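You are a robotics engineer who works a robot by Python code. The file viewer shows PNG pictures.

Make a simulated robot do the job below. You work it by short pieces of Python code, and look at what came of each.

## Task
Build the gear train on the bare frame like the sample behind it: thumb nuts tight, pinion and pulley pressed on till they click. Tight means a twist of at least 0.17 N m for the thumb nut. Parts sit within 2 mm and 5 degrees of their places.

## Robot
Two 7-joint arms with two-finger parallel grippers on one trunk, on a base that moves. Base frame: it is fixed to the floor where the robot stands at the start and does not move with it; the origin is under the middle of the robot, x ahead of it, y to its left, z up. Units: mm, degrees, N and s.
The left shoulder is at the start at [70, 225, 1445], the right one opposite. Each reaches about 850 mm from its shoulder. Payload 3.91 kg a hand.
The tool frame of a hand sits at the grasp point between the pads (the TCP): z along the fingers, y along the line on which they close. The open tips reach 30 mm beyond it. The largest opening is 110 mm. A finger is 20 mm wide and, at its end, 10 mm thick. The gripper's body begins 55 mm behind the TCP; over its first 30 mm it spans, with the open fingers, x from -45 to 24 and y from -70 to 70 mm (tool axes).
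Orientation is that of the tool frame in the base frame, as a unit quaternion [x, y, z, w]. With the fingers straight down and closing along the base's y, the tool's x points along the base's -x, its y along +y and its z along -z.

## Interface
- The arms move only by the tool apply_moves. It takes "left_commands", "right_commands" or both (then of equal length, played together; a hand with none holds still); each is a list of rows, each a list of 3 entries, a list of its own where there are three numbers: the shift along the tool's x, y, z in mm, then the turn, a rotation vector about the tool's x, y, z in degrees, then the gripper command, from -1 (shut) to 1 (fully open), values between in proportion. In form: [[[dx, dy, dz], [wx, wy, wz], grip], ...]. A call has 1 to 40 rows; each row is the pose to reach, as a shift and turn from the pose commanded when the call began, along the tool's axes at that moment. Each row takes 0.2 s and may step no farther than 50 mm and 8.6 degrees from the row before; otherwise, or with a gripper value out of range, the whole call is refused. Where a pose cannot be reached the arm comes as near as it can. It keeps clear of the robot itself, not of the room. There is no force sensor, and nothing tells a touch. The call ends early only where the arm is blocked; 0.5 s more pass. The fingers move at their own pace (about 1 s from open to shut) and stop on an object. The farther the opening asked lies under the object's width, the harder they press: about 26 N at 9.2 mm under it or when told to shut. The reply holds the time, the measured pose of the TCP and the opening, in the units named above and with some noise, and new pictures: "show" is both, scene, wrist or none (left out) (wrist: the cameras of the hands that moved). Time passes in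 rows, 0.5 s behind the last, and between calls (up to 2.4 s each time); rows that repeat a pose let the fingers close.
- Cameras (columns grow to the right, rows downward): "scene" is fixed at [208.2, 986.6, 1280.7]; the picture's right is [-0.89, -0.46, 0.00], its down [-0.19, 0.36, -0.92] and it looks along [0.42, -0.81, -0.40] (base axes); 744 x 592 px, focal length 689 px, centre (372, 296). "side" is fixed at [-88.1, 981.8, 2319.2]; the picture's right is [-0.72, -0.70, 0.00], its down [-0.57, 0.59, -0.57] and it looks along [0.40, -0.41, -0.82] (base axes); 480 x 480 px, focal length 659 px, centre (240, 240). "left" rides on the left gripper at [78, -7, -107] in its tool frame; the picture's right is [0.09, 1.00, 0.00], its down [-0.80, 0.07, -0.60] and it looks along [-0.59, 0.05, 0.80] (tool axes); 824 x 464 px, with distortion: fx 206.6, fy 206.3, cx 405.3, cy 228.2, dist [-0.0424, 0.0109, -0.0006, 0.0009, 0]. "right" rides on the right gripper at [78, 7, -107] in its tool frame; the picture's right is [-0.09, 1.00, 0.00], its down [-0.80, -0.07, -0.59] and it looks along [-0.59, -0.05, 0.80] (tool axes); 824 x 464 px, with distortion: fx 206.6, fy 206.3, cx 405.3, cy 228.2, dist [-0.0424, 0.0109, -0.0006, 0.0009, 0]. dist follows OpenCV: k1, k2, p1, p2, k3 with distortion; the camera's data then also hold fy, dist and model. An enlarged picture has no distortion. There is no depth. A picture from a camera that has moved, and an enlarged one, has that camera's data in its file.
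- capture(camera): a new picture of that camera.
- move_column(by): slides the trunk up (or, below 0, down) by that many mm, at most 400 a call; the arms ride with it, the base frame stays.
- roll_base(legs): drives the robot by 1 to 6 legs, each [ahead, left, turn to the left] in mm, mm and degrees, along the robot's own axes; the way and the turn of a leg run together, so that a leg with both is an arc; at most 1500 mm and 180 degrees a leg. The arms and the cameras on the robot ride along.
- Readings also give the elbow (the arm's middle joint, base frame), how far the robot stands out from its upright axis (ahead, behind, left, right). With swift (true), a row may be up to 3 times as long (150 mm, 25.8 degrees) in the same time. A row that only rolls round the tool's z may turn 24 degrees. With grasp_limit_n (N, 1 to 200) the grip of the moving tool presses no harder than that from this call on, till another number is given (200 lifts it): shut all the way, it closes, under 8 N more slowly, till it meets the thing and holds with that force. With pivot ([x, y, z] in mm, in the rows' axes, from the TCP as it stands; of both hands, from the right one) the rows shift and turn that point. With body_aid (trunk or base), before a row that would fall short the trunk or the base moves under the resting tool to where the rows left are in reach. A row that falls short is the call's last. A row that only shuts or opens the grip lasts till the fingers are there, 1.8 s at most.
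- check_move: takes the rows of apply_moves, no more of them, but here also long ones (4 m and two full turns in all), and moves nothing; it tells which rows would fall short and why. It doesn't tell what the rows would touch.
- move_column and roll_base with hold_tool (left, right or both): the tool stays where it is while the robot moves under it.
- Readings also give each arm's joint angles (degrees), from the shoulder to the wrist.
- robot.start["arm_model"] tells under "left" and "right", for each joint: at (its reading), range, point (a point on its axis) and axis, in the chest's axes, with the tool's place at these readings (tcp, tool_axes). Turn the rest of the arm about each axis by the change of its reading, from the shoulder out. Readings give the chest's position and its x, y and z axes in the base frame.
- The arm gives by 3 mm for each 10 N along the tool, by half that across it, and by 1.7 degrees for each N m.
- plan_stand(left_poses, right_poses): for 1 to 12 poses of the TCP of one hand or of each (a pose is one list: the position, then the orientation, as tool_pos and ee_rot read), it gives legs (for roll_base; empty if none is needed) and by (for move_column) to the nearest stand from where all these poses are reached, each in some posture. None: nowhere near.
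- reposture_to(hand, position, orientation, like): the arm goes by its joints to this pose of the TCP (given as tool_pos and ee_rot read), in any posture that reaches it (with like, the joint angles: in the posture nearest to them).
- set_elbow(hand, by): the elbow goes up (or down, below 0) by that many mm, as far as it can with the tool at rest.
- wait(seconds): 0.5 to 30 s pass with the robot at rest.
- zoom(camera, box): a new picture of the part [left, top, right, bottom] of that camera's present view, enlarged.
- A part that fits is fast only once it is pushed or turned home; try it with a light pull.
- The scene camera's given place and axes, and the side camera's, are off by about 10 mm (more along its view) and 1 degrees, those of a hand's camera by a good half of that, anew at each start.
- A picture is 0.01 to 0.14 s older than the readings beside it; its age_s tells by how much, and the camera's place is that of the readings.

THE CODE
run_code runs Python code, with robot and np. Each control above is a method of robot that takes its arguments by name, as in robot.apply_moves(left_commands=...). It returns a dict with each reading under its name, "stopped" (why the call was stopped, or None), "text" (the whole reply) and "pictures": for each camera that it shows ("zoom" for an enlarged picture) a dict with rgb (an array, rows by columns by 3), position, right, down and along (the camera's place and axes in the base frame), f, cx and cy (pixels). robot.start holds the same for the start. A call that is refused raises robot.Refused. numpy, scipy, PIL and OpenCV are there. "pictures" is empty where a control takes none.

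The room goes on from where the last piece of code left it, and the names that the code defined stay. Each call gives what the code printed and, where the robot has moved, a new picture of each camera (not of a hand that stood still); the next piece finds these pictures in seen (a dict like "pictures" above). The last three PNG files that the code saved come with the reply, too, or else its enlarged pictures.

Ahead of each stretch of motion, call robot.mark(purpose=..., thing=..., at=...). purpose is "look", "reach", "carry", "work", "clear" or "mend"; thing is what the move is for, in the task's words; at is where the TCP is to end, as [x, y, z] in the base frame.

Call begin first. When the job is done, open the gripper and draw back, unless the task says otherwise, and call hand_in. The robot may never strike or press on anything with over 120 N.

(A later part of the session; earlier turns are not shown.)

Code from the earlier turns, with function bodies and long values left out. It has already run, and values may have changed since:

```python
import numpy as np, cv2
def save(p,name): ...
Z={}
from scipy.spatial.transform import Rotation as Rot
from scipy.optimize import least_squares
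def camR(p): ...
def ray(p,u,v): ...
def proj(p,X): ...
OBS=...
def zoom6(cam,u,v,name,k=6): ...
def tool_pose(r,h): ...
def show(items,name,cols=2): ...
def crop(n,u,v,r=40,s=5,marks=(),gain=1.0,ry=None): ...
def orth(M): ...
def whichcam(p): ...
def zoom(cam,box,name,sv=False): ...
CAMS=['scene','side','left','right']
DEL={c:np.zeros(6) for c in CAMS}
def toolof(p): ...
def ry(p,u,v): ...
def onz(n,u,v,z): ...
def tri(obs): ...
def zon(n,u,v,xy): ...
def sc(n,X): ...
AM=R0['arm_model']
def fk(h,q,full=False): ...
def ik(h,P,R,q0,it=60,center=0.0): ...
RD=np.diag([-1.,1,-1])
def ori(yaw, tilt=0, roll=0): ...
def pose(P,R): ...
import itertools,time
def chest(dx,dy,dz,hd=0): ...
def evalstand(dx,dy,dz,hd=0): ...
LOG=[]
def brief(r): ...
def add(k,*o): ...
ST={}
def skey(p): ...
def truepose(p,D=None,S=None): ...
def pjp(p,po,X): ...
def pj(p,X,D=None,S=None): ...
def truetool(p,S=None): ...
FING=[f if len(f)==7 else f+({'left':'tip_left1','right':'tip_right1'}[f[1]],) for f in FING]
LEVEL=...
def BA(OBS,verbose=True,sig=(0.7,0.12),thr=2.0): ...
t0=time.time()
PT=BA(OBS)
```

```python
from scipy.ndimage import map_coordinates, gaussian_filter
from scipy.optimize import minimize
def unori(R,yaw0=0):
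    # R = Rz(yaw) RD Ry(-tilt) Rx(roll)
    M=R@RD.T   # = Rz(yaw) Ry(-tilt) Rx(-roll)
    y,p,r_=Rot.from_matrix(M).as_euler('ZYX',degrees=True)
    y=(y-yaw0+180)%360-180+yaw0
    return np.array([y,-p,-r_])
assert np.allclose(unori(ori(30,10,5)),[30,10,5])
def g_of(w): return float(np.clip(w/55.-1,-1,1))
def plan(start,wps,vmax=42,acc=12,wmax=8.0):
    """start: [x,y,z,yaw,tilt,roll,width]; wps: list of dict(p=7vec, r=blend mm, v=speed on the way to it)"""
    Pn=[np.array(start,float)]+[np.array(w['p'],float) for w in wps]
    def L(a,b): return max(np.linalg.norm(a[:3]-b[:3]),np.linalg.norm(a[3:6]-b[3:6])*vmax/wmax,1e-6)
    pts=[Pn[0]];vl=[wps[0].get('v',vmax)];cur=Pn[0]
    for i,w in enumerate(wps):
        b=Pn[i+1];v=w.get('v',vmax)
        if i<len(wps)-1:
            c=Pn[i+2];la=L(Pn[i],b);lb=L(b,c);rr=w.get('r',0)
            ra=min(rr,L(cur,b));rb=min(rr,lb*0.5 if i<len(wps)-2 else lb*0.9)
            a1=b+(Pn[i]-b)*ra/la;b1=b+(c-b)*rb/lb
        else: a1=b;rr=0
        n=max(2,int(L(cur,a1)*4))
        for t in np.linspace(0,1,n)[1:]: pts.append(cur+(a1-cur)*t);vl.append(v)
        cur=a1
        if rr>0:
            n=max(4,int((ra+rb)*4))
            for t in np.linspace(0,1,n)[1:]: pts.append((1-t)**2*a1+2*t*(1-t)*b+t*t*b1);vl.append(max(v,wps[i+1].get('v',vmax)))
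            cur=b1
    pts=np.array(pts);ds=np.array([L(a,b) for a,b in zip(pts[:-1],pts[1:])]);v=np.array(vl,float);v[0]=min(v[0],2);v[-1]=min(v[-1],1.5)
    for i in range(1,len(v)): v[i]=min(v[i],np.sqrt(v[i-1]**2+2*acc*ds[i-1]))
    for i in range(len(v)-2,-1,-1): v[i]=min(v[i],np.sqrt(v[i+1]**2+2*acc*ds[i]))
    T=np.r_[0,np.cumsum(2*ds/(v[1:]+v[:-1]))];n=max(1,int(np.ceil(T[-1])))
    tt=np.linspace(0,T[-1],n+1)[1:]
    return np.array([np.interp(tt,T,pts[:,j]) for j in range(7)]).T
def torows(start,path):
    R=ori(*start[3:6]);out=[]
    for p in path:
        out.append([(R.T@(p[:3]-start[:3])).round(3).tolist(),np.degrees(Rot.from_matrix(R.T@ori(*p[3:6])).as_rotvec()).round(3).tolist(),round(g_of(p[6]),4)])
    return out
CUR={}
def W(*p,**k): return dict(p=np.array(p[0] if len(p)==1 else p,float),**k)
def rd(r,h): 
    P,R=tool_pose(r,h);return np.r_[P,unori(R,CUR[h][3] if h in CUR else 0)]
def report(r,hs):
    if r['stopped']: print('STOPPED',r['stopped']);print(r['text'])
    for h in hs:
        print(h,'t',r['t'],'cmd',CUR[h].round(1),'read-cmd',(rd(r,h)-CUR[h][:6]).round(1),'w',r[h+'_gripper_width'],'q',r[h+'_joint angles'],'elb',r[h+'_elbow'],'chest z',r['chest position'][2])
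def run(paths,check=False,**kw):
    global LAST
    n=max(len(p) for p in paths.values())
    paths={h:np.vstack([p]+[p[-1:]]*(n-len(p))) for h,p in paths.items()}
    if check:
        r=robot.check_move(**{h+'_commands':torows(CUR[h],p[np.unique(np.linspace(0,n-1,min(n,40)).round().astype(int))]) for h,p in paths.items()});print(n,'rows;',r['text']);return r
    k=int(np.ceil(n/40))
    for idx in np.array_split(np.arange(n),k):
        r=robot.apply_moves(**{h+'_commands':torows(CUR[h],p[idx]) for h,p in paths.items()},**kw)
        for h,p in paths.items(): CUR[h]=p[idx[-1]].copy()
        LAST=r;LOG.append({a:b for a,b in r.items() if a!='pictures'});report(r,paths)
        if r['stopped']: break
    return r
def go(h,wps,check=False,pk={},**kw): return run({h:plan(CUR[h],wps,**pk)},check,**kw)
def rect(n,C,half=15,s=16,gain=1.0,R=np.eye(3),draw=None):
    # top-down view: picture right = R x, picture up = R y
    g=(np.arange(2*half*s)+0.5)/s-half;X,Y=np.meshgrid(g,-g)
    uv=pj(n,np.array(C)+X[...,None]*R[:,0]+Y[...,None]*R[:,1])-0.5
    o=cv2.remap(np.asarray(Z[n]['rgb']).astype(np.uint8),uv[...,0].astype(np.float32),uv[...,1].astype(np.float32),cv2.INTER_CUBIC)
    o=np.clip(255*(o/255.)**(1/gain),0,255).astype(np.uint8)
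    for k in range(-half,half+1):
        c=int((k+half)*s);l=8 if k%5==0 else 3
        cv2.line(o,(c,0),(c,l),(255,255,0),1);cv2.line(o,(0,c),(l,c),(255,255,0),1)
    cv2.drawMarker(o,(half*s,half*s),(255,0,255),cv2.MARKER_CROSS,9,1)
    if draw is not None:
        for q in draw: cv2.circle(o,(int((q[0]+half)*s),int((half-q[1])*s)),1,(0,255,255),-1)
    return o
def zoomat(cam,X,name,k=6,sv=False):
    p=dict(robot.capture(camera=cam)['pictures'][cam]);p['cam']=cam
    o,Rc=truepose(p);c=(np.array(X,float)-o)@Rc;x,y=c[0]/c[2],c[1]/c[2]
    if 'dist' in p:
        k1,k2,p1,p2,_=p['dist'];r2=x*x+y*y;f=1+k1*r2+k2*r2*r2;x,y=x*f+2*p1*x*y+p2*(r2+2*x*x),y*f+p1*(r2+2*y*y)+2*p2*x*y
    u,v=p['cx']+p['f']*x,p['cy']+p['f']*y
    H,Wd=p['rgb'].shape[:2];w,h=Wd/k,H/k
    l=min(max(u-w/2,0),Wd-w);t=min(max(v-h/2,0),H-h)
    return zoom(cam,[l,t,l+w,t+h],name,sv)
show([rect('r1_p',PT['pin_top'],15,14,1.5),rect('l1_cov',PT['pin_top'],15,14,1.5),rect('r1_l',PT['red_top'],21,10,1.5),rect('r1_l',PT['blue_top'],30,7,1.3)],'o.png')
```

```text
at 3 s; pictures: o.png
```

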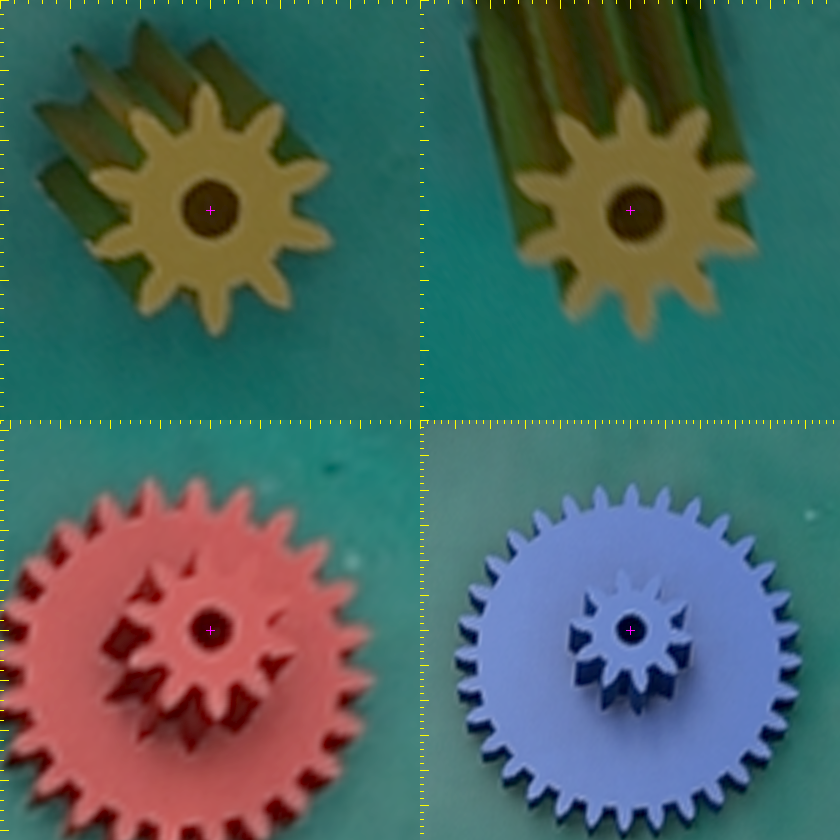

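```python
robot.mark(purpose='reach',thing='pinion',at=[768.4,57.7,832])
r=robot.move_column(by=-80);print(r['text']);LAST=r
for h in ['left','right']:
    p=dict(robot.capture(camera=h)['pictures'][h]);p['cam']=h;P,R=toolof(p)
    a=np.r_[P,unori(R)];b=rd(r,h);print(h,a.round(2),b.round(2))
    CUR[h]=np.r_[(a+b)/2,110]
wps=[W(768.4,57.7,925,56.5,0,0,40,r=45),W(768.4,57.7,875,56.5,0,0,40)]
go('right',wps,check=True)
print(plan(CUR['right'],wps).round(1))
```

```text
t: 4.7
left_tool_pos: [685.7, 660.8, 1105.6]
left_ee_rot: [-0.004, 1.0, 0.0, -0.001]
left_gripper_width: 110.1
left_joint angles: [5.1, 106.7, -18.2, 106.7, -73.0, 12.2, 105.2]
left_elbow: [407.4, 676.0, 1449.9]
right_tool_pos: [699.8, 217.2, 1012.5]
right_ee_rot: [-0.004, 1.0, -0.001, -0.001]
right_gripper_width: 109.8
right_joint angles: [7.8, -5.8, -43.3, 104.5, 2.8, -114.1, 41.0]
right_elbow: [456.1, -20.1, 1072.4]
trunk travel left (down, up): [-860.0, 80.0]
robot x, y, heading: [328.8, 162.5, 0.4]
stands out: [425.0, 265.0, 584.0, 283.0]
chest position: [332.4, 162.9, 1367.4]
chest axes: [[1.0, 0.0072, -0.0025], [-0.0072, 1.0, -0.0024], [0.0025, 0.0025, 1.0]]
left [ 688.27  660.34 1106.41    0.54   -0.19    0.21] [ 685.7   660.8  1105.6     0.46   -0.11   -0.  ]
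right [ 701.49  215.48 1012.56    0.41   -0.03   -0.01] [ 699.8   217.2  1012.5     0.46   -0.12    0.11]
12 rows; right hand would fall short: row 4, 5, 6, 7, 8, 9, 10, 11, 12 (row 4: the arm would meet the robot's body; short by 22.0 mm and 7.0 degrees; another posture of the arm reaches the last pose; with body_aid the robot looks for a place from which the rows are in reach)
[[ 702.2  212.6 1010.5    1.7   -0.1    0.1  108.4]
 [ 706.1  203.5 1005.4    5.    -0.1    0.   104.3]
 [ 712.4  188.9  997.4   10.1   -0.1    0.    97.9]
 [ 720.8  169.2  986.5   17.1   -0.1    0.    89.2]
 [ 729.7  148.4  975.    24.4   -0.     0.    80. ]
 [ 738.5  127.6  963.6   31.8   -0.     0.    70.9]
 [ 747.4  106.8  952.1   39.1   -0.     0.    61.7]
 [ 756.3   86.1  940.7   46.5   -0.     0.    52.5]
 [ 764.6   66.6  923.    53.3   -0.     0.    43.9]
 [ 767.9   58.8  897.9   56.1   -0.     0.    40.5]
 [ 768.4   57.7  881.4   56.5   -0.     0.    40. ]
 [ 768.4   57.7  875.    56.5    0.     0.    40. ]]
at 5 s; pictures: scene, right, left, side
```

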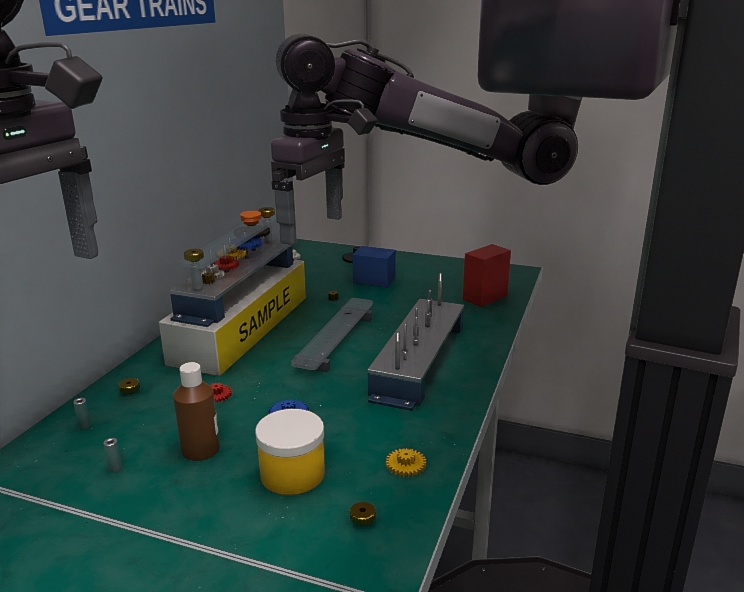

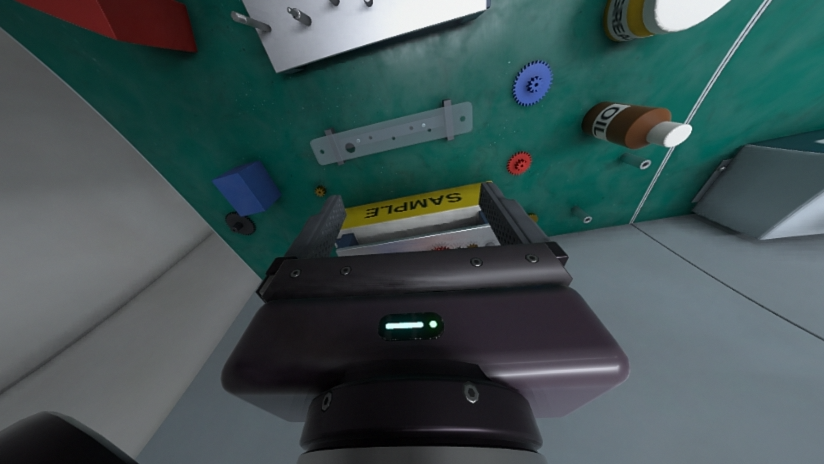

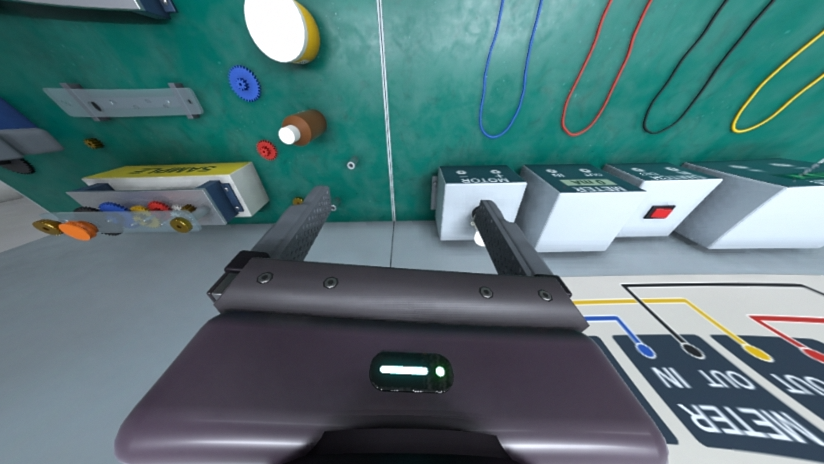

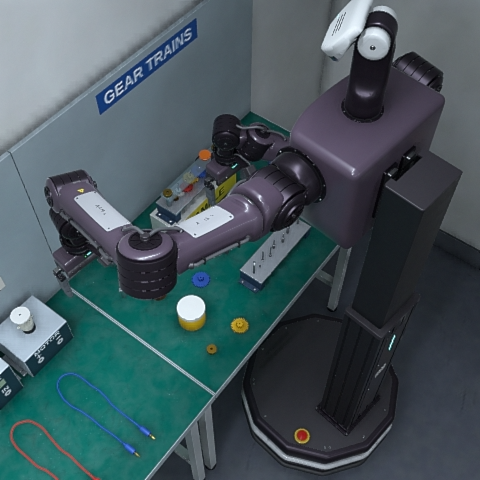

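```python
CH=[np.array([333.3,164.5,1366.]),orth(np.array([[1.0,0.0072,-0.0025],[-0.0072,1.0,-0.0024],[0.0025,0.0025,1.0]]).T)]
def fkw(h,q):
    P,R,pts,axs=fk(h,q,True);c,Rc=CH;return Rc@P+c,Rc@R,pts@Rc.T+c
def ikw(h,p,q0,**k):
    c,Rc=CH;return ik(h,Rc.T@(np.array(p[:3])-c),Rc.T@ori(*p[3:6]),q0,**k)
def family(h,p,n=40):
    rng=np.random.default_rng(0);rg=np.array(AM[h]['range']);out=[]
    for i in range(n):
        q0=np.array([rng.uniform(-30,90),rng.uniform(0,110),rng.uniform(-80,60),90,rng.uniform(-60,60),rng.uniform(-80,60),rng.uniform(-100,120)])
        q,e,m=ikw(h,p,q0,it=30)
        if e<0.5: out.append((fkw(h,q)[2][3],q,m))
    out.sort(key=lambda a:a[0][2]);last=None
    for e,q,m in out:
        if last is None or np.linalg.norm(e-last)>35: print(' elbow',e.round(),'q',q.round(),'m',round(m));last=e
print(fkw('right',LAST['right_joint angles'])[0],fkw('left',LAST['left_joint angles'])[0])
for p in [[768,58,930,56,0,0],[540,260,875,97,0,0],[938,-79,835,7,15,0],[563,123,900,97,0,0]]:
    print(p);family('right',p)
```

```text
[ 698.64048501  213.98176847 1012.94111411] [ 684.38333332  658.27283673 1107.08856482]
[768, 58, 930, 56, 0, 0]
 elbow [ 428.  -47. 1067.] q [   1.   -2.  -15.  100.   -8. -102.  -32.] m 13
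 elbow [ 458.   33. 1087.] q [   8.  -19.   10.   91.  -76. -111.   12.] m 4
 elbow [ 505. -107. 1087.] q [  18.   11.  -46.   91.   76. -111.  -87.] m 4
 elbow [ 466.   47. 1094.] q [  10.  -23.   15.   89.  -84. -114.   16.] m 0
 elbow [ 520. -114. 1095.] q [  21.   13.  -51.   89.   84. -114.  -91.] m 0
 elbow [ 637. -194. 1233.] q [ 60.  30. -82.  89. -82. -26.  90.] m 2
 elbow [ 657. -193. 1276.] q [ 71.  30. -97.  91. -73. -17.  95.] m 11
[540, 260, 875, 97, 0, 0]
 elbow [ 403.  -71. 1066.] q [ -1.   5. -70.  98.  16. -93. -42.] m 22
 elbow [ 429.  -44. 1067.] q [  5.   0. -82.  92.  66. -95. -81.] m 18
 elbow [ 397.  -25. 1068.] q [ -3.  -4. -50.  91. -70. -96.  23.] m 14
 elbow [ 443.  -27. 1071.] q [  8.  -3. -86.  87.  84. -98. -95.] m 0
 elbow [ 398.   -8. 1071.] q [ -3.  -8. -47.  87. -84. -98.  35.] m 0
 elbow [ 444.  -27. 1071.] q [  8.  -3. -86.  87.  84. -98. -95.] m 0
 elbow [ 610.  -21. 1154.] q [ 45.  -4. -97.  87. -84. -44.  85.] m 0
 elbow [ 652.    5. 1215.] q [  61.   -9. -113.   90.  -73.  -29.   94.] m 11
[938, -79, 835, 7, 15, 0]
 elbow [ 539.  -60. 1099.] q [ 23.  -1.   6.  57.   0. -66. -13.] m 22
 elbow [ 542.  -97. 1103.] q [ 24.   7.  -2.  56. -20. -63.  13.] m 30
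 elbow [ 544.  -35. 1103.] q [ 25.  -6.  12.  56.  15. -65. -30.] m 17
 elbow [ 545. -106. 1106.] q [ 25.   9.  -4.  55. -24. -62.  18.] m 32
 elbow [ 563.   -3. 1120.] q [ 30. -13.  22.  53.  32. -59. -54.] m 10
 elbow [ 561. -137. 1122.] q [ 29.  15. -16.  52. -37. -56.  38.] m 38
 elbow [ 566.    1. 1123.] q [ 31. -14.  24.  53.  34. -58. -56.] m 9
 elbow [ 579. -159. 1143.] q [ 35.  21. -30.  49. -45. -47.  54.] m 39
 elbow [ 599. -176. 1169.] q [ 42.  25. -48.  47. -49. -36.  70.] m 35
 elbow [ 623. -185. 1203.] q [ 52.  28. -72.  47. -49. -22.  87.] m 35
[563, 123, 900, 97, 0, 0]
 elbow [ 404. -164. 1083.] q [ -1.  23. -71. 116.  62. -97. -86.] m 18
 elbow [ 305. -102. 1084.] q [-22.   9. -31. 117. -45. -95. -20.] m 20
 elbow [ 299.  -25. 1086.] q [ -24.   -6.  -18.  112.  -84. -103.    2.] m 0
 elbow [ 454. -160. 1086.] q [  10.   22.  -83.  112.   84. -103.  -97.] m 0
 elbow [ 325. -148. 1088.] q [-18.  19. -45. 120.  -2. -94. -47.] m 21
 elbow [ 617. -161. 1180.] q [ 50.  23. -96. 112. -84. -43.  83.] m 0
 elbow [ 657. -144. 1230.] q [  63.   19. -110.  114.  -73.  -35.   88.] m 11
at 5 s; pictures: none, as the robot has not moved
```

```python
def family(h,p,n=70,sep=45):
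    rng=np.random.default_rng(1);rg=np.array(AM[h]['range']);out=[]
    for i in range(n):
        q0=rng.uniform(rg[:,0],rg[:,1])*0.8;q0[3]=90
        q,e,m=ikw(h,p,q0,it=35)
        if e<0.5 and m>0.5: out.append((fkw(h,q)[2][3],q,m))
    out.sort(key=lambda a:-a[2]);keep=[]
    for e,q,m in out:
        if all(np.linalg.norm(e-k[0])>sep or np.abs(q-k[1]).max()>120 for k in keep): keep.append((e,q,m))
    for e,q,m in sorted(keep,key=lambda a:a[0][2]): print(' elbow',e.round(),'q',q.round(),'m',round(m))
for p in [[768,58,880,56,0,0],[540,260,875,97,0,0],[938,-79,835,7,15,0],[563,123,900,97,0,0]]:
    print(p);family('right',p)
for p in [[749,392,835,0,0,0],[467,410,835,0,0,0],[544,215,880,97,0,0],[544,215,880,-83,0,0]]:
    print('L',p);family('left',p)
```

```text
[768, 58, 880, 56, 0, 0]
 elbow [ 432.  -59. 1067.] q [  2.   1. -23.  92.  22. -94. -55.] m 21
 elbow [ 468.  -31. 1075.] q [  9.  -6.  -2.  82. -76. -96.  23.] m 8
 elbow [ 479.  -48. 1076.] q [  12.   -1.  -34.   81.   80.  -96. -101.] m 4
 elbow [ 596. -174. 1166.] q [ 42.  25. -63.  80. -83. -42.  76.] m 1
 elbow [ 637. -185. 1225.] q [ 59.  28. -89.  83. -72. -25.  85.] m 12
 elbow [ 675. -166. 1296.] q [  77.   24. -116.   87.  -58.  -10.   97.] m 26
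[540, 260, 875, 97, 0, 0]
 elbow [ 394.  -67. 1066.] q [ -3.   4. -62.  98. -17. -93. -17.] m 22
 elbow [ 398.  -14. 1070.] q [ -3.  -7. -48.  88. -79. -97.  31.] m 5
 elbow [ 617.  -18. 1162.] q [  47.   -5. -100.   88.  -82.  -42.   86.] m 2
 elbow [ 653.    6. 1217.] q [  61.   -9. -113.   90.  -72.  -29.   94.] m 12
 elbow [ 665.   28. 1255.] q [  69.  -14. -121.   92.  -65.  -21.  100.] m 9
[938, -79, 835, 7, 15, 0]
 elbow [ 540.  -51. 1100.] q [ 24.  -3.   8.  57.   5. -65. -18.] m 20
 elbow [ 546. -108. 1106.] q [ 25.   9.  -5.  55. -25. -62.  19.] m 32
 elbow [ 559.   -8. 1116.] q [ 29. -12.  20.  54.  29. -61. -49.] m 11
 elbow [ 570. -150. 1133.] q [ 32.  18. -23.  50. -42. -51.  47.] m 41
 elbow [ 587.   21. 1146.] q [ 37. -18.  38.  50.  43. -50. -74.] m 5
 elbow [ 596. -174. 1166.] q [ 41.  25. -45.  48. -49. -38.  68.] m 35
 elbow [ 626. -186. 1208.] q [ 54.  28. -75.  48. -49. -20.  89.] m 35
 elbow [ 653. -181. 1252.] q [  67.   27. -107.   50.  -41.   -4.  110.] m 40
 elbow [ 686.   -2. 1293.] q [  79.  -14.  140.   53.   31.    5. -151.] m 7
[563, 123, 900, 97, 0, 0]
 elbow [ 434. -161. 1084.] q [   6.   23.  -78.  114.   76. -100.  -94.] m 8
 elbow [ 305. -104. 1084.] q [-22.  10. -31. 118. -44. -95. -21.] m 20
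 elbow [ 299.  -31. 1085.] q [ -24.   -5.  -19.  113.  -82. -102.    1.] m 2
 elbow [ 333. -154. 1088.] q [-17.  20. -48. 119.   7. -94. -52.] m 21
 elbow [ 645. -151. 1214.] q [  59.   21. -106.  114.  -77.  -37.   86.] m 7
 elbow [ 669. -133. 1250.] q [  68.   17. -115.  115.  -69.  -32.   90.] m 15
 elbow [ 691. -102. 1295.] q [  78.   11. -125.  116.  -60.  -26.   95.] m 22
L [749, 392, 835, 0, 0, 0]
 elbow [ 415.  409. 1067.] q [ -1.   4.   6.  87. -52. -85.  45.] m 27
 elbow [ 445.  330. 1075.] q [  5. -11.   0.  82.  74. -79. -74.] m 10
 elbow [ 446.  450. 1076.] q [  6.  12.  -1.  81. -76. -77.  74.] m 8
 elbow [ 498.  544. 1131.] q [ 20.  34. -35.  81. -77. -50. 102.] m 7
 elbow [ 527.  570. 1166.] q [ 30.  41. -54.  82. -72. -39. 111.] m 12
 elbow [ 569.  584. 1218.] q [ 49.  45. -83.  85. -63. -26. 121.] m 21
 elbow [ 603.  579. 1260.] q [  64.   43. -106.   86.  -55.  -16.  130.] m 29
L [467, 410, 835, 0, 0, 0]
 elbow [ 163.  315. 1193.] q [-58. -14.  10. 124.  -2. -65. -16.] m 8
 elbow [ 152.  381. 1194.] q [-59.  -1.   8. 124. -14. -65.   7.] m 7
 elbow [ 157.  447. 1196.] q [-59.  12.   5. 124. -23. -63.  28.] m 7
 elbow [ 174.  500. 1201.] q [-58.  23.   2. 123. -28. -61.  43.] m 8
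 elbow [ 208.  559. 1210.] q [-55.  36.  -4. 123. -31. -58.  60.] m 11
 elbow [ 254.  608. 1223.] q [-50.  49. -13. 123. -32. -55.  74.] m 16
 elbow [ 357.  660. 1249.] q [-25.  68. -44. 123. -29. -50.  96.] m 21
 elbow [ 362.  661. 1250.] q [157. 111. 133. 123. -29. -50.  97.] m 13
 elbow [ 400.  667. 1259.] q [ -1.  73. -71. 123. -27. -48. 104.] m 21
 elbow [ 452.  666. 1271.] q [  34.   72. -109.  124.  -24.  -46.  113.] m 20
L [544, 215, 880, 97, 0, 0]
 elbow [ 326.  494. 1095.] q [-17.  24. -54. 119.  24. -89. 130.] m 25
 elbow [ 652.  473. 1231.] q [  64.   20. -116.  115.  -67.  -37.  -80.] m 17
 elbow [ 675.  446. 1266.] q [  72.   14. -126.  116.  -60.  -32.  -75.] m 21
 elbow [ 690.  411. 1302.] q [  80.    7. -134.  116.  -52.  -27.  -70.] m 13
 elbow [ 697.  364. 1341.] q [  88.   -2. -142.  117.  -42.  -23.  -63.] m 5
L [544, 215, 880, -83, 0, 0]
 elbow [ 304.  401. 1081.] q [-22.   4. -24. 112. -83. -95.  24.] m 1
 elbow [ 302.  448. 1088.] q [-22.  14. -32. 116. -52. -90.   3.] m 25
 elbow [ 329.  494. 1094.] q [-16.  24. -55. 118.  29. -89. -53.] m 26
 elbow [ 590.  503. 1166.] q [ 44.  26. -96. 113. -81. -48.  91.] m 3
 elbow [ 624.  491. 1198.] q [  55.   24. -107.  114.  -74.  -42.   95.] m 10
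 elbow [ 651.  473. 1230.] q [  64.   20. -116.  115.  -67.  -37.  100.] m 17
 elbow [ 675.  446. 1266.] q [  72.   14. -125.  116.  -60.  -32.  105.] m 22
at 5 s; pictures: none, as the robot has not moved
```

```python
q0=np.array(LAST['right_joint angles'])
for tgt in [[755,50,960,56.5,0,0],[768.4,57.7,900,56.5,0,0]]:
    q1,e,m=ikw('right',tgt,[77,24,-116,92,-58,-15,97]);print(q1.round(),e,m)
    for t in np.linspace(0,1,11):
        P,R,pts=fkw('right',q0+(q1-q0)*t);print(round(t,1),P.round(),'tips',(P+R@[0,65,30]).round(),(P+R@[0,-65,30]).round(),unori(R).round(),'elb',pts[3].round())
```

```text
[  85.   31. -111.  100.  -67.   -8.  103.] 2.057846411085468e-13 16.583669132319116
0.0 [ 699.  214. 1013.] tips [698. 279. 983.] [699. 149. 983.] [ 0.  0. -0.] elb [ 456.  -19. 1074.]
0.1 [ 740.  244. 1035.] tips [ 739.  310. 1006.] [ 757.  181. 1006.] [ 8. 17.  0.] elb [ 493.  -36. 1081.]
0.2 [ 764.  277. 1055.] tips [ 760.  343. 1028.] [ 797.  219. 1030.] [17. 30.  1.] elb [ 530.  -54. 1095.]
0.3 [ 773.  306. 1066.] tips [ 762.  372. 1039.] [ 819.  256. 1046.] [29. 40.  4.] elb [ 563.  -71. 1113.]
0.4 [ 770.  325. 1062.] tips [ 750.  388. 1035.] [ 827.  285. 1047.] [42. 45.  8.] elb [ 594.  -89. 1137.]
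0.5 [ 763.  327. 1045.] tips [ 733.  385. 1015.] [ 827.  297. 1033.] [55. 45. 11.] elb [ 620. -107. 1164.]
0.6 [ 756.  308. 1018.] tips [717. 359. 985.] [ 823.  287. 1005.] [64. 40. 12.] elb [ 641. -126. 1196.]
0.7 [754. 267. 988.] tips [707. 310. 954.] [821. 250. 972.] [67. 33. 10.] elb [ 656. -144. 1229.]
0.8 [755. 206. 965.] tips [704. 243. 931.] [821. 188. 944.] [67. 23.  6.] elb [ 666. -162. 1265.]
0.9 [757. 131. 954.] tips [703. 166. 922.] [818. 107. 928.] [64. 12.  2.] elb [ 670. -181. 1300.]
1.0 [755.  50. 960.] tips [701.  86. 930.] [809.  14. 930.] [57.  0. -0.] elb [ 668. -198. 1335.]
[  79.   25. -114.   89.  -61.  -10.   98.] 1.494711857119806e-13 23.126040575754672
0.0 [ 699.  214. 1013.] tips [698. 279. 983.] [699. 149. 983.] [ 0.  0. -0.] elb [ 456.  -19. 1074.]
0.1 [ 734.  247. 1026.] tips [733. 312. 997.] [751. 184. 998.] [ 8. 15.  0.] elb [ 490.  -33. 1081.]
0.2 [ 755.  282. 1037.] tips [ 751.  347. 1009.] [ 787.  223. 1012.] [17. 28.  1.] elb [ 523.  -48. 1092.]
0.3 [ 764.  312. 1039.] tips [ 752.  377. 1011.] [ 809.  260. 1018.] [28. 36.  4.] elb [ 555.  -63. 1108.]
0.4 [ 762.  331. 1028.] tips [ 741.  393. 1000.] [ 817.  288. 1012.] [41. 41.  7.] elb [ 584.  -78. 1128.]
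0.5 [ 757.  333. 1005.] tips [727. 391. 974.] [819. 300. 991.] [52. 41. 10.] elb [ 609.  -94. 1151.]
0.6 [753. 315. 973.] tips [714. 366. 941.] [818. 291. 959.] [60. 37. 10.] elb [ 631. -109. 1178.]
0.7 [753. 275. 940.] tips [707. 319. 906.] [819. 255. 923.] [65. 30.  9.] elb [ 649. -125. 1208.]
0.8 [757. 216. 913.] tips [706. 253. 879.] [822. 195. 891.] [65. 21.  5.] elb [ 662. -141. 1239.]
0.9 [763. 141. 898.] tips [710. 176. 866.] [825. 115. 871.] [63. 11.  2.] elb [ 671. -157. 1271.]
1.0 [768.  58. 900.] tips [714.  94. 870.] [823.  22. 870.] [57.  0.  0.] elb [ 674. -173. 1304.]
at 5 s; pictures: none, as the robot has not moved
```

```python
for tgt in [[720,60,1000,56.5,0,0],[700,70,990,56.5,0,0]]:
    q1,e,m=ikw('right',tgt,[80,28,-112,100,-65,-15,100]);print(q1.round(),e,m)
    for t in np.linspace(0,1,11):
        P,R,pts=fkw('right',q0+(q1-q0)*t);print(round(t,1),P.round(),'tips',(P+R@[0,65,30]).round(),(P+R@[0,-65,30]).round(),unori(R).round(),'elb',pts[3].round())
```

```text
[  86.   33. -106.  111.  -74.   -9.  111.] 2.7918836562440643e-13 9.892993687676906
0.0 [ 699.  214. 1013.] tips [698. 279. 983.] [699. 149. 983.] [ 0.  0. -0.] elb [ 456.  -19. 1074.]
0.1 [ 742.  242. 1042.] tips [ 743.  308. 1013.] [ 759.  179. 1013.] [ 7. 18. -0.] elb [ 494.  -38. 1082.]
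0.2 [ 767.  274. 1070.] tips [ 765.  341. 1045.] [ 800.  216. 1044.] [16. 32. -0.] elb [ 531.  -56. 1095.]
0.3 [ 774.  304. 1089.] tips [ 764.  371. 1065.] [ 821.  254. 1068.] [27. 43.  2.] elb [ 566.  -75. 1115.]
0.4 [ 768.  324. 1092.] tips [ 748.  389. 1068.] [ 825.  284. 1077.] [41. 48.  5.] elb [ 596.  -94. 1139.]
0.5 [ 755.  328. 1080.] tips [ 724.  387. 1054.] [ 819.  299. 1067.] [54. 48.  9.] elb [ 622. -113. 1169.]
0.6 [ 742.  311. 1056.] tips [ 702.  363. 1027.] [ 809.  291. 1043.] [63. 44. 10.] elb [ 643. -133. 1201.]
0.7 [ 733.  272. 1029.] tips [686. 316. 997.] [ 801.  257. 1012.] [67. 35.  8.] elb [ 657. -152. 1236.]
0.8 [ 729.  213. 1006.] tips [677. 251. 974.] [795. 197. 983.] [67. 25.  5.] elb [ 666. -171. 1273.]
0.9 [726. 140. 995.] tips [672. 175. 964.] [788. 116. 967.] [64. 13.  2.] elb [ 668. -190. 1309.]
1.0 [ 720.   60. 1000.] tips [666.  96. 970.] [774.  24. 970.] [57. -0.  0.] elb [ 664. -208. 1344.]
[  85.   31. -107.  113.  -74.  -12.  114.] 2.371666961848099e-13 10.26908500233138
0.0 [ 699.  214. 1013.] tips [698. 279. 983.] [699. 149. 983.] [ 0.  0. -0.] elb [ 456.  -19. 1074.]
0.1 [ 740.  243. 1042.] tips [ 742.  309. 1014.] [ 757.  180. 1013.] [ 7. 18. -1.] elb [ 493.  -37. 1081.]
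0.2 [ 763.  276. 1071.] tips [ 761.  343. 1046.] [ 796.  217. 1045.] [15. 32. -1.] elb [ 530.  -55. 1095.]
0.3 [ 768.  306. 1090.] tips [ 758.  374. 1068.] [ 814.  256. 1068.] [25. 42.  0.] elb [ 563.  -73. 1113.]
0.4 [ 758.  328. 1094.] tips [ 739.  393. 1072.] [ 815.  288. 1077.] [38. 48.  3.] elb [ 593.  -91. 1137.]
0.5 [ 743.  333. 1082.] tips [ 712.  393. 1057.] [ 806.  304. 1067.] [51. 48.  6.] elb [ 619. -110. 1165.]
0.6 [ 727.  318. 1057.] tips [ 687.  371. 1030.] [ 793.  298. 1042.] [61. 44.  7.] elb [ 640. -128. 1196.]
0.7 [ 715.  281. 1028.] tips [668. 326. 998.] [ 782.  265. 1009.] [65. 36.  6.] elb [ 656. -147. 1230.]
0.8 [ 709.  223. 1002.] tips [657. 262. 972.] [774. 207. 978.] [66. 26.  3.] elb [ 665. -165. 1265.]
0.9 [705. 150. 988.] tips [651. 186. 958.] [766. 127. 960.] [63. 13.  1.] elb [ 669. -184. 1301.]
1.0 [700.  70. 990.] tips [646. 106. 960.] [754.  34. 960.] [57. -0.  0.] elb [ 666. -202. 1336.]
at 5 s; pictures: none, as the robot has not moved
```

```python
tgt=[700,70,990,56.5,0,0]
pp=pose(tgt[:3],ori(*tgt[3:]))
r=robot.reposture_to(hand='right',position=pp[:3],orientation=pp[3:],like=[85,31,-107,113,-74,-12,114]);print(r['text']);LAST=r
CUR['right']=np.r_[tgt,110.]
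wps=[W(768.4,57.7,915,56.5,0,0,38,r=35),W(768.4,57.7,870,56.5,0,0,38)]
go('right',wps,check=True)
```

```text
t: 8.5
left_tool_pos: [688.0, 659.7, 1106.0]
left_ee_rot: [-0.004, 1.0, 0.0, -0.001]
left_gripper_width: 110.1
left_joint angles: [5.1, 106.7, -18.3, 106.5, -72.8, 12.3, 105.0]
left_elbow: [407.4, 676.0, 1449.9]
right_tool_pos: [699.7, 70.6, 990.7]
right_ee_rot: [-0.474, 0.88, 0.001, -0.001]
right_gripper_width: 109.8
right_joint angles: [85.7, 31.6, -107.8, 113.5, -72.8, -11.2, 114.5]
right_elbow: [665.5, -201.8, 1338.7]
trunk travel left (down, up): [-860.0, 80.0]
robot x, y, heading: [328.8, 162.5, 0.4]
stands out: [437.0, 265.0, 583.0, 434.0]
chest position: [333.0, 164.0, 1366.4]
chest axes: [[1.0, 0.0072, -0.0033], [-0.0072, 1.0, -0.0016], [0.0033, 0.0016, 1.0]]
7 rows; every row is in reach
at 8 s; pictures: scene, right, side
```

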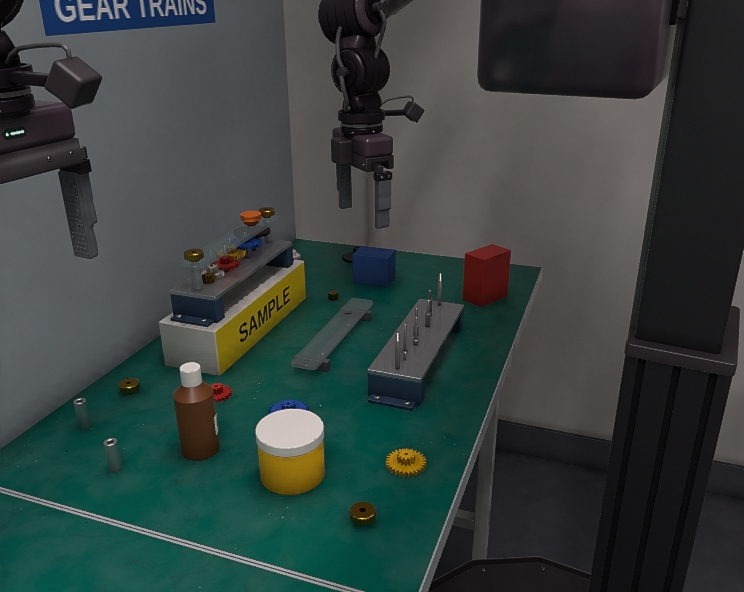

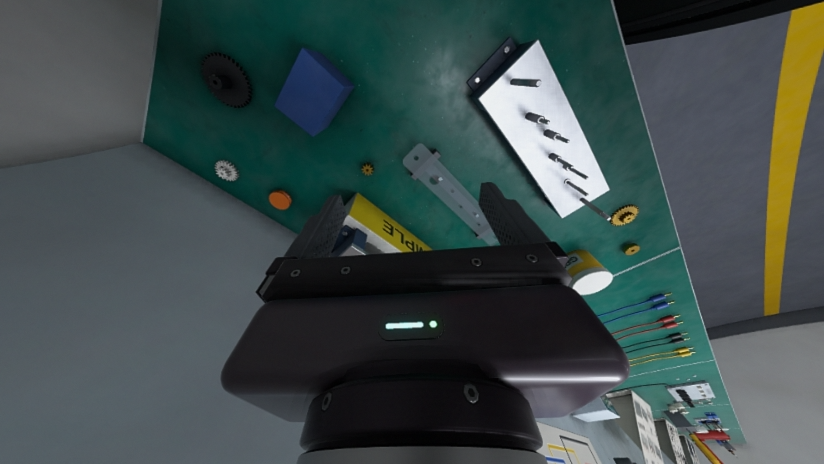

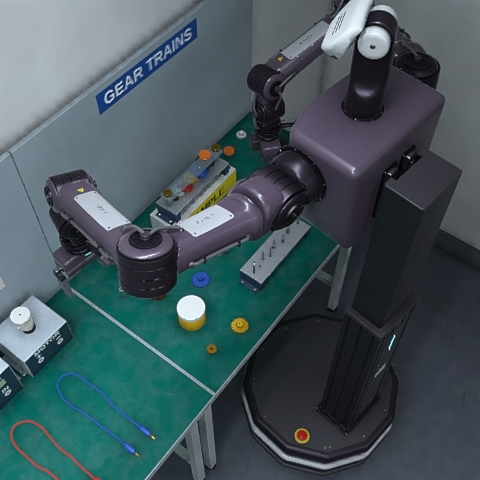

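```python
zoom('right',[185,145,325,222],'r2_w',True)
zoom('right',[190,40,380,185],'r2_k',True)
zoom('right',[465,35,645,230],'r2_f',True)
zoom('right',[495,65,632,142],'r2_f1');zoom('right',[500,140,637,228],'r2_f2');zoom('right',[330,130,467,207],'r2_c');zoom('right',[165,42,302,119],'r2_k1')
```

```text
at 8 s; pictures: r2_w.png, r2_k.png, r2_f.png
```

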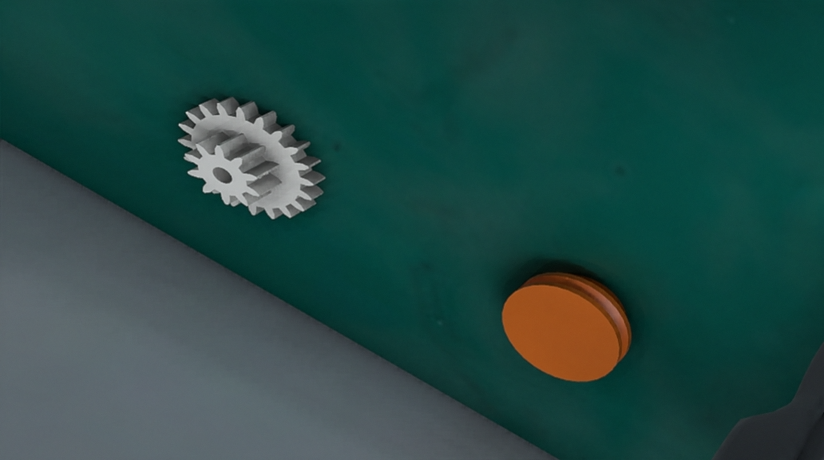

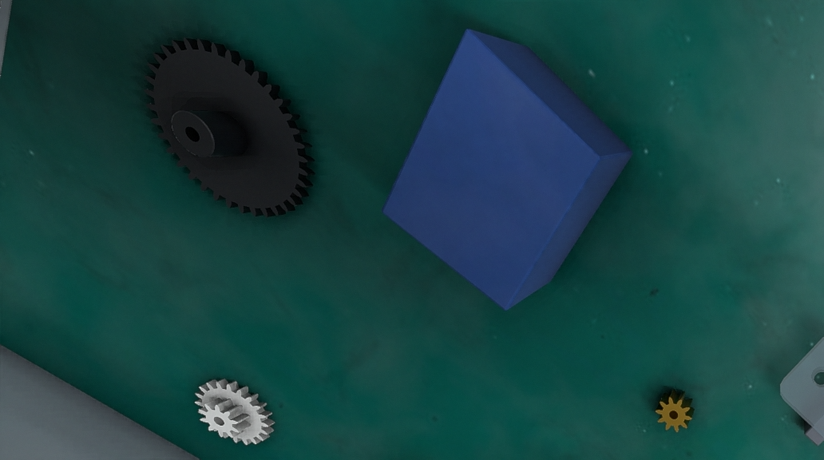

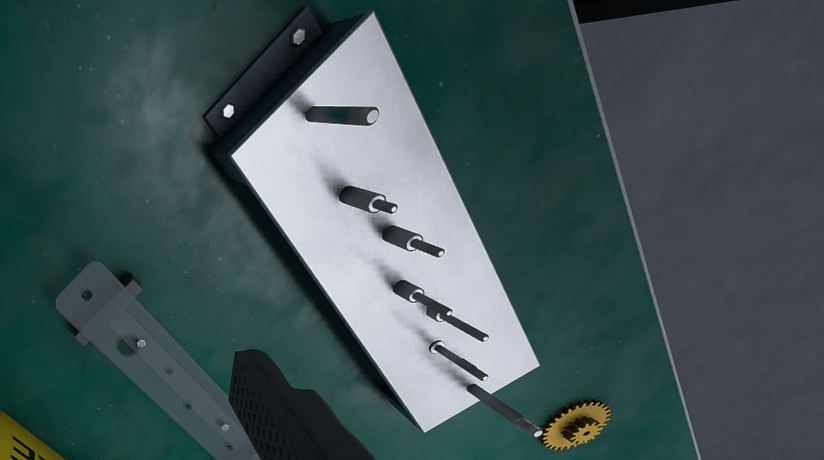

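```python
for n in ['r2_f1','r2_f2','r2_c']: save(Z[n],n+'.png')
for n in ['r2_f1','r2_f2','r2_c']:
    print(n,{k:pj(n,PT[k]).round(1).tolist() for k in PT if 0<pj(n,PT[k])[0]<824 and 0<pj(n,PT[k])[1]<460})
```

```text
r2_f1 {'postR_top': [273.1, 114.5], 'k_top': [324.6, 343.6], 'b_top': [441.7, 453.5]}
r2_f2 {'postL_top': [631.5, 415.8], 'b_top': [414.7, 14.7], 'y_top': [432.4, 148.2], 'r_top': [513.7, 204.5], 'w_top': [512.3, 292.6], 'm_top': [484.1, 270.8], 'c_nearL': [637.9, 263.3], 'yel_top': [739.5, 414.1], 'bolt1': [506.3, 266.9], 'c_farL': [377.1, 413.6]}
r2_c {'pin_top': [229.4, 242.0], 'covR': [522.4, 175.0], 'covK': [628.1, 305.0], 'covb2': [659.2, 294.5]}
at 8 s; pictures: r2_f1.png, r2_f2.png, r2_c.png
```

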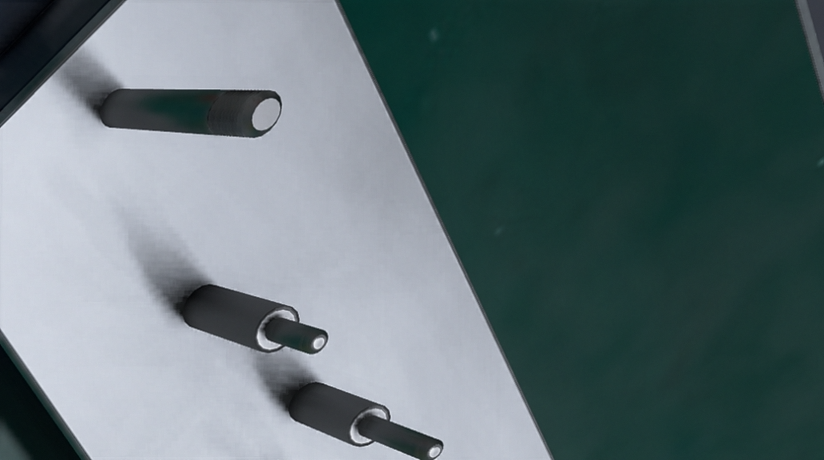

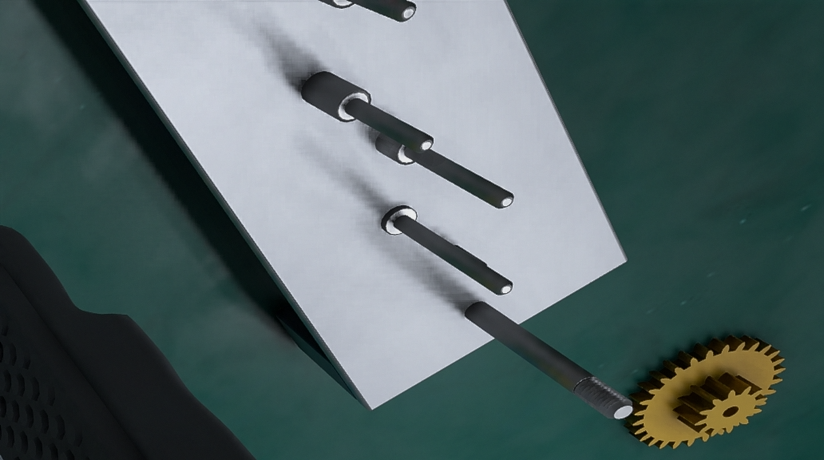

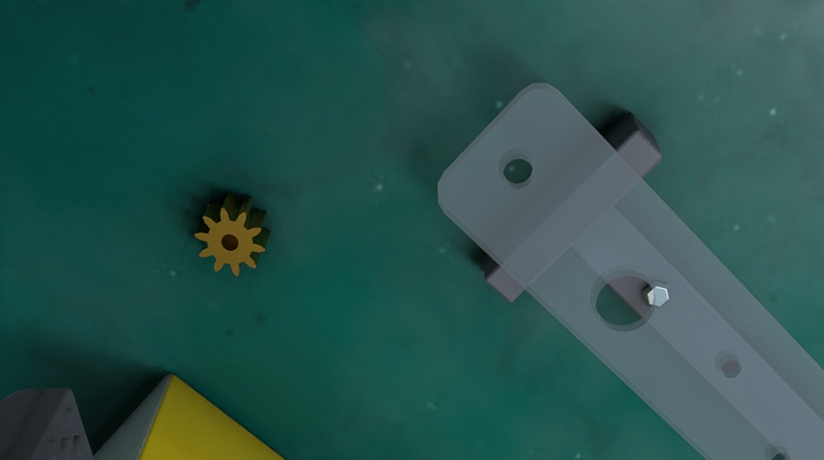

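```python
def blob(n,u,v,r=9,dark=False,lvl=0.5):
    g=np.asarray(Z[n]['rgb']).astype(float).mean(2)
    if dark:g=-g
    u0,v0=int(u)-r,int(v)-r;w=g[max(v0,0):v0+2*r+1,max(u0,0):u0+2*r+1];u0=max(u0,0);v0=max(v0,0)
    c=g[int(v)-1:int(v)+2,int(u)-1:int(u)+2].mean();th=c-(c-w.min())*lvl
    nl,lab=cv2.connectedComponents((w>th).astype(np.uint8),connectivity=4);m=lab==lab[int(v)-v0,int(u)-u0]
    yy,xx=np.nonzero(m);out=(round(u0+xx.mean()+.5,1),round(v0+yy.mean()+.5,1))
    if np.hypot(out[0]-u,out[1]-v)>2.5: print('blob moved',n,(u,v),out,m.sum());return (u,v)
    return out
add('postR_top',('r2_f1',266,114.5));add('k_top',('r2_f1',)+blob('r2_f1',319,343,lvl=.3));add('b_top',('r2_f1',)+blob('r2_f1',435,452,7,lvl=.3))
for k,u,v in [('y_top',426,145),('r_top',507,201),('w_top',507,289),('postL_top',623,412)]: add(k,('r2_f2',)+blob('r2_f2',u,v,12,lvl=.3))
add('c_nearL',('r2_f2',627,261));add('c_farL',('r2_f2',370,410));add('yel_top',('r2_f2',)+blob('r2_f2',731,411,12,True))
add('c_nearR',('r2_f',373,12));add('c_farR',('r2_f',231,155))
add('pin_top',('r2_c',)+blob('r2_c',230,242,14,True));add('covR',('r2_c',518,173));add('covb2',('r2_c',658,295))
add('blk_top',('r2_k',192.5,134));add('bluebox1',('r2_k',506,310));add('bluebox2',('r2_k',600,155));add('bluebox3',('r2_k',468,29))
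add('wht_top',('r2_w',222.5,175),('sd_a',167,93));add('pul_top',('r2_w',561,333),('sd_a',100.5,188))
PT=BA(OBS)
```

```text
scene [ 1.33 -4.87  1.75 -0.32 -0.05  0.37]
side [  3.43   3.99 -11.92   0.47  -0.11  -0.35]
left [ 0.69 -0.63  2.91  0.04 -0.15 -0.36]
right [-3.35  3.6  -9.76 -0.36 -0.27  0.18]
('left', 285.7, 489.6, 1293.2) [-0.13 -0.03 -0.61 -0.05  0.04 -0.01]
('left', 611.6, 654.5, 1292.2) [ 0.09 -0.66 -0.39  0.06 -0.03  0.05]
('right', 295.6, 59.2, 1198.7) [ 0.01  0.23  0.22  0.02 -0.13  0.  ]
('right', 625.7, 223.9, 1198.6) [-0.2   0.36 -0.08 -0.11  0.03 -0.08]
('right', 652.0, 8.7, 1097.0) [0.26 0.06 0.91 0.01 0.17 0.04]
[ 9.61395348 29.74239312]
postR_top [564.5  80.2 892. ]
postL_top [537.8 285.4 892. ]
k_top [563.  123.5 881. ]
b_top [551.6 156.  881. ]
y_top [555.4 188.8 881. ]
r_top [544.  214.9 881. ]
w_top [548.8 239.9 881. ]
m_top [539.5 259.6 850.3]
c_nearL [500.5 295.2 839. ]
c_nearR [530.9  62.1 839. ]
c_farR [601.4  71.2 839. ]
yel_top [467.  410.6 813.6]
nut1_top [468.  510.8 812.6]
blue_top [640.8 385.  813.7]
red_top [748.9 392.2 813. ]
sp1_top [751.4 564.2 835.5]
sp2_top [847.7 521.3 835.5]
nut2_top [859.3 435.8 811.4]
pin_top [768.   58.1 811.5]
blk_top [ 826.5 -131.8  822.1]
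bolt1 [514.7 305.6 807.1]
bluebox1 [771.6 -18.8 855. ]
bluebox2 [707.3 -28.7 853.8]
bluebox3 [713.9 -74.7 854.6]
c_farL [571.  304.2 839. ]
covL [672.9 292.5 819.9]
covR [699.3  87.6 819.9]
covK [698.  130.7 820. ]
covb1 [679.4 240.3 804.4]
covb2 [692.4 141.  804.1]
s_nutL [825.4 322.3 963.9]
s_w [836.  277.2 950.5]
s_b [838.9 193.3 950.8]
wht_top [944.4 -80.2 812.2]
pul_top [917.2   2.6 813.1]
res ('red_top', 'l_b') [1.6 1.9]
res ('covK', 'r1_cov') [0.2 2.3]
res ('bluebox1', 'sd_a') [ 1.5 -2.4]
res ('c_nearL', 'tip_left-1') [-2.1  0.9]
res ('sc_f', 'left', -1, -55) [ 1.5 -2.5]
res ('sc_f', 'right', 1, -55) [ 0.4 -2. ]
at 8 s; pictures: none, as the robot has not moved
```

```python
robot.mark(purpose='reach',thing='pinion',at=[768,58,831.5])
r=go('right',[W(768,58.1,915,56.5,0,0,36,r=35),W(768,58.1,858,56.5,0,0,36)])
p=zoomat('right',PT['pin_top'],'r3_p',6,True);print(toolof(p)[0],pj(p,PT['pin_top']))
p=zoomat('scene',PT['pin_top']+[0,0,15],'s3_p',6,True)
```

```text
right t 10.2 cmd [768.   58.1 858.   56.5   0.    0.   36. ] read-cmd [ 0.6 -0.1 -0.5  0.1 -0.  -0.2] w 35.8 q [74.0, 23.7, -114.8, 84.2, -57.4, -11.5, 94.2] elb [669.4, -167.2, 1278.7] chest z 1362.5
[768.63773039  59.23244331 857.77335575] [413.34661976 232.31744304]
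at 11 s; pictures: scene, right, side, r3_p.png, s3_p.png
```

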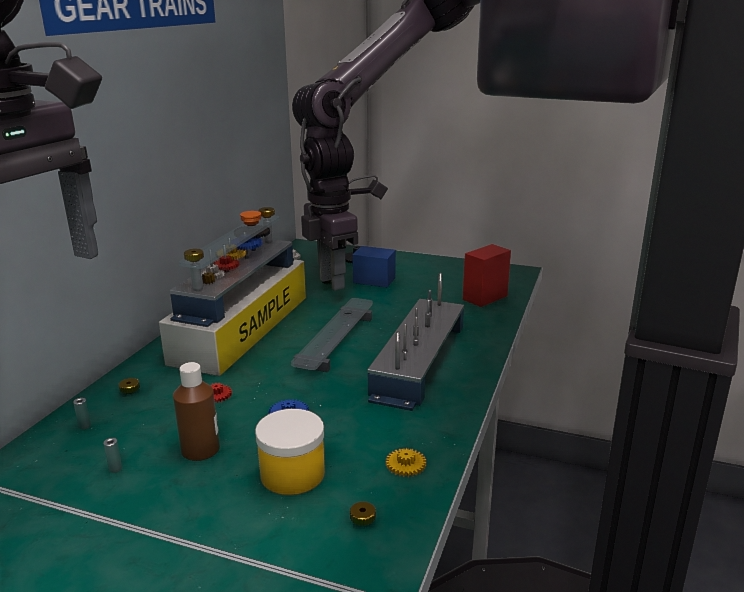

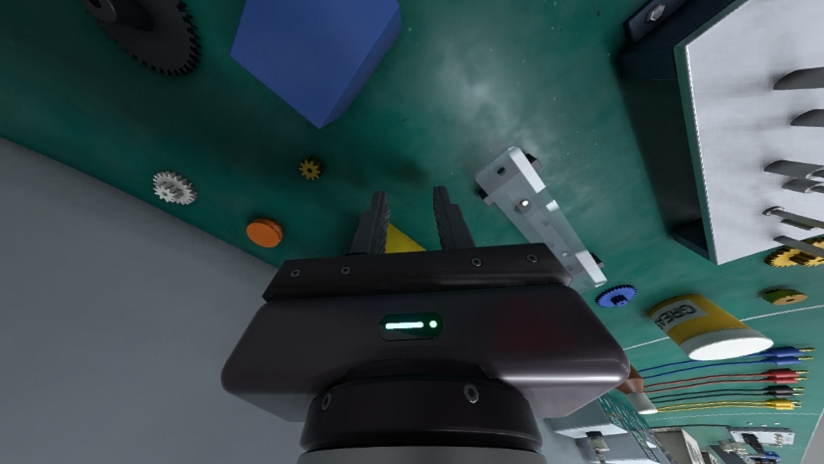

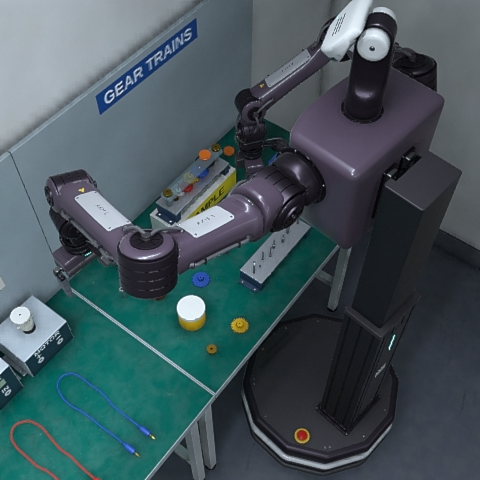

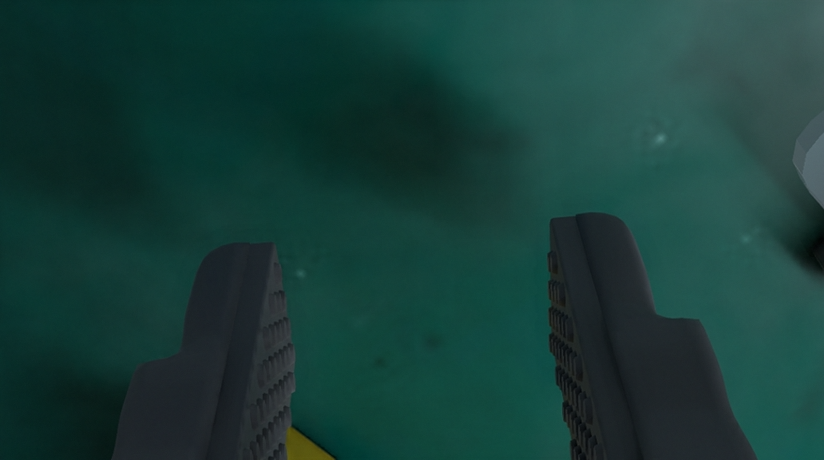

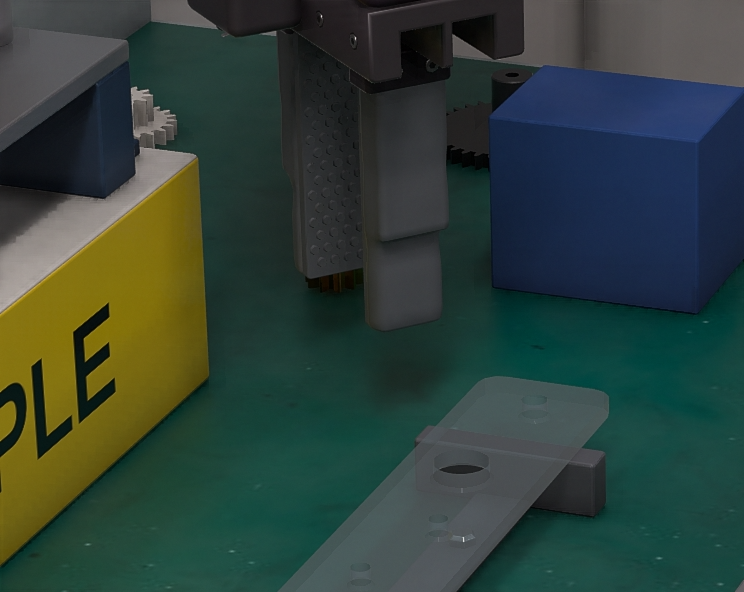

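```python
zoom('right',[240,130,377,207],'r3_p2',True)
zoom('right',[150,165,300,250],'r3_w',True)
zoom('side',[210,115,300,205],'sd3',True)
print(onz('r3_p2',412,230,811.5))
print({k:pj('r3_w',PT[k]).round(1).tolist() for k in ['wht_top','pul_top']})
```

```text
[821.44802688  -9.87310527 811.5       ]
{'wht_top': [71.3, 155.1], 'pul_top': [618.7, 377.0]}
at 11 s; pictures: r3_p2.png, r3_w.png, sd3.png
```

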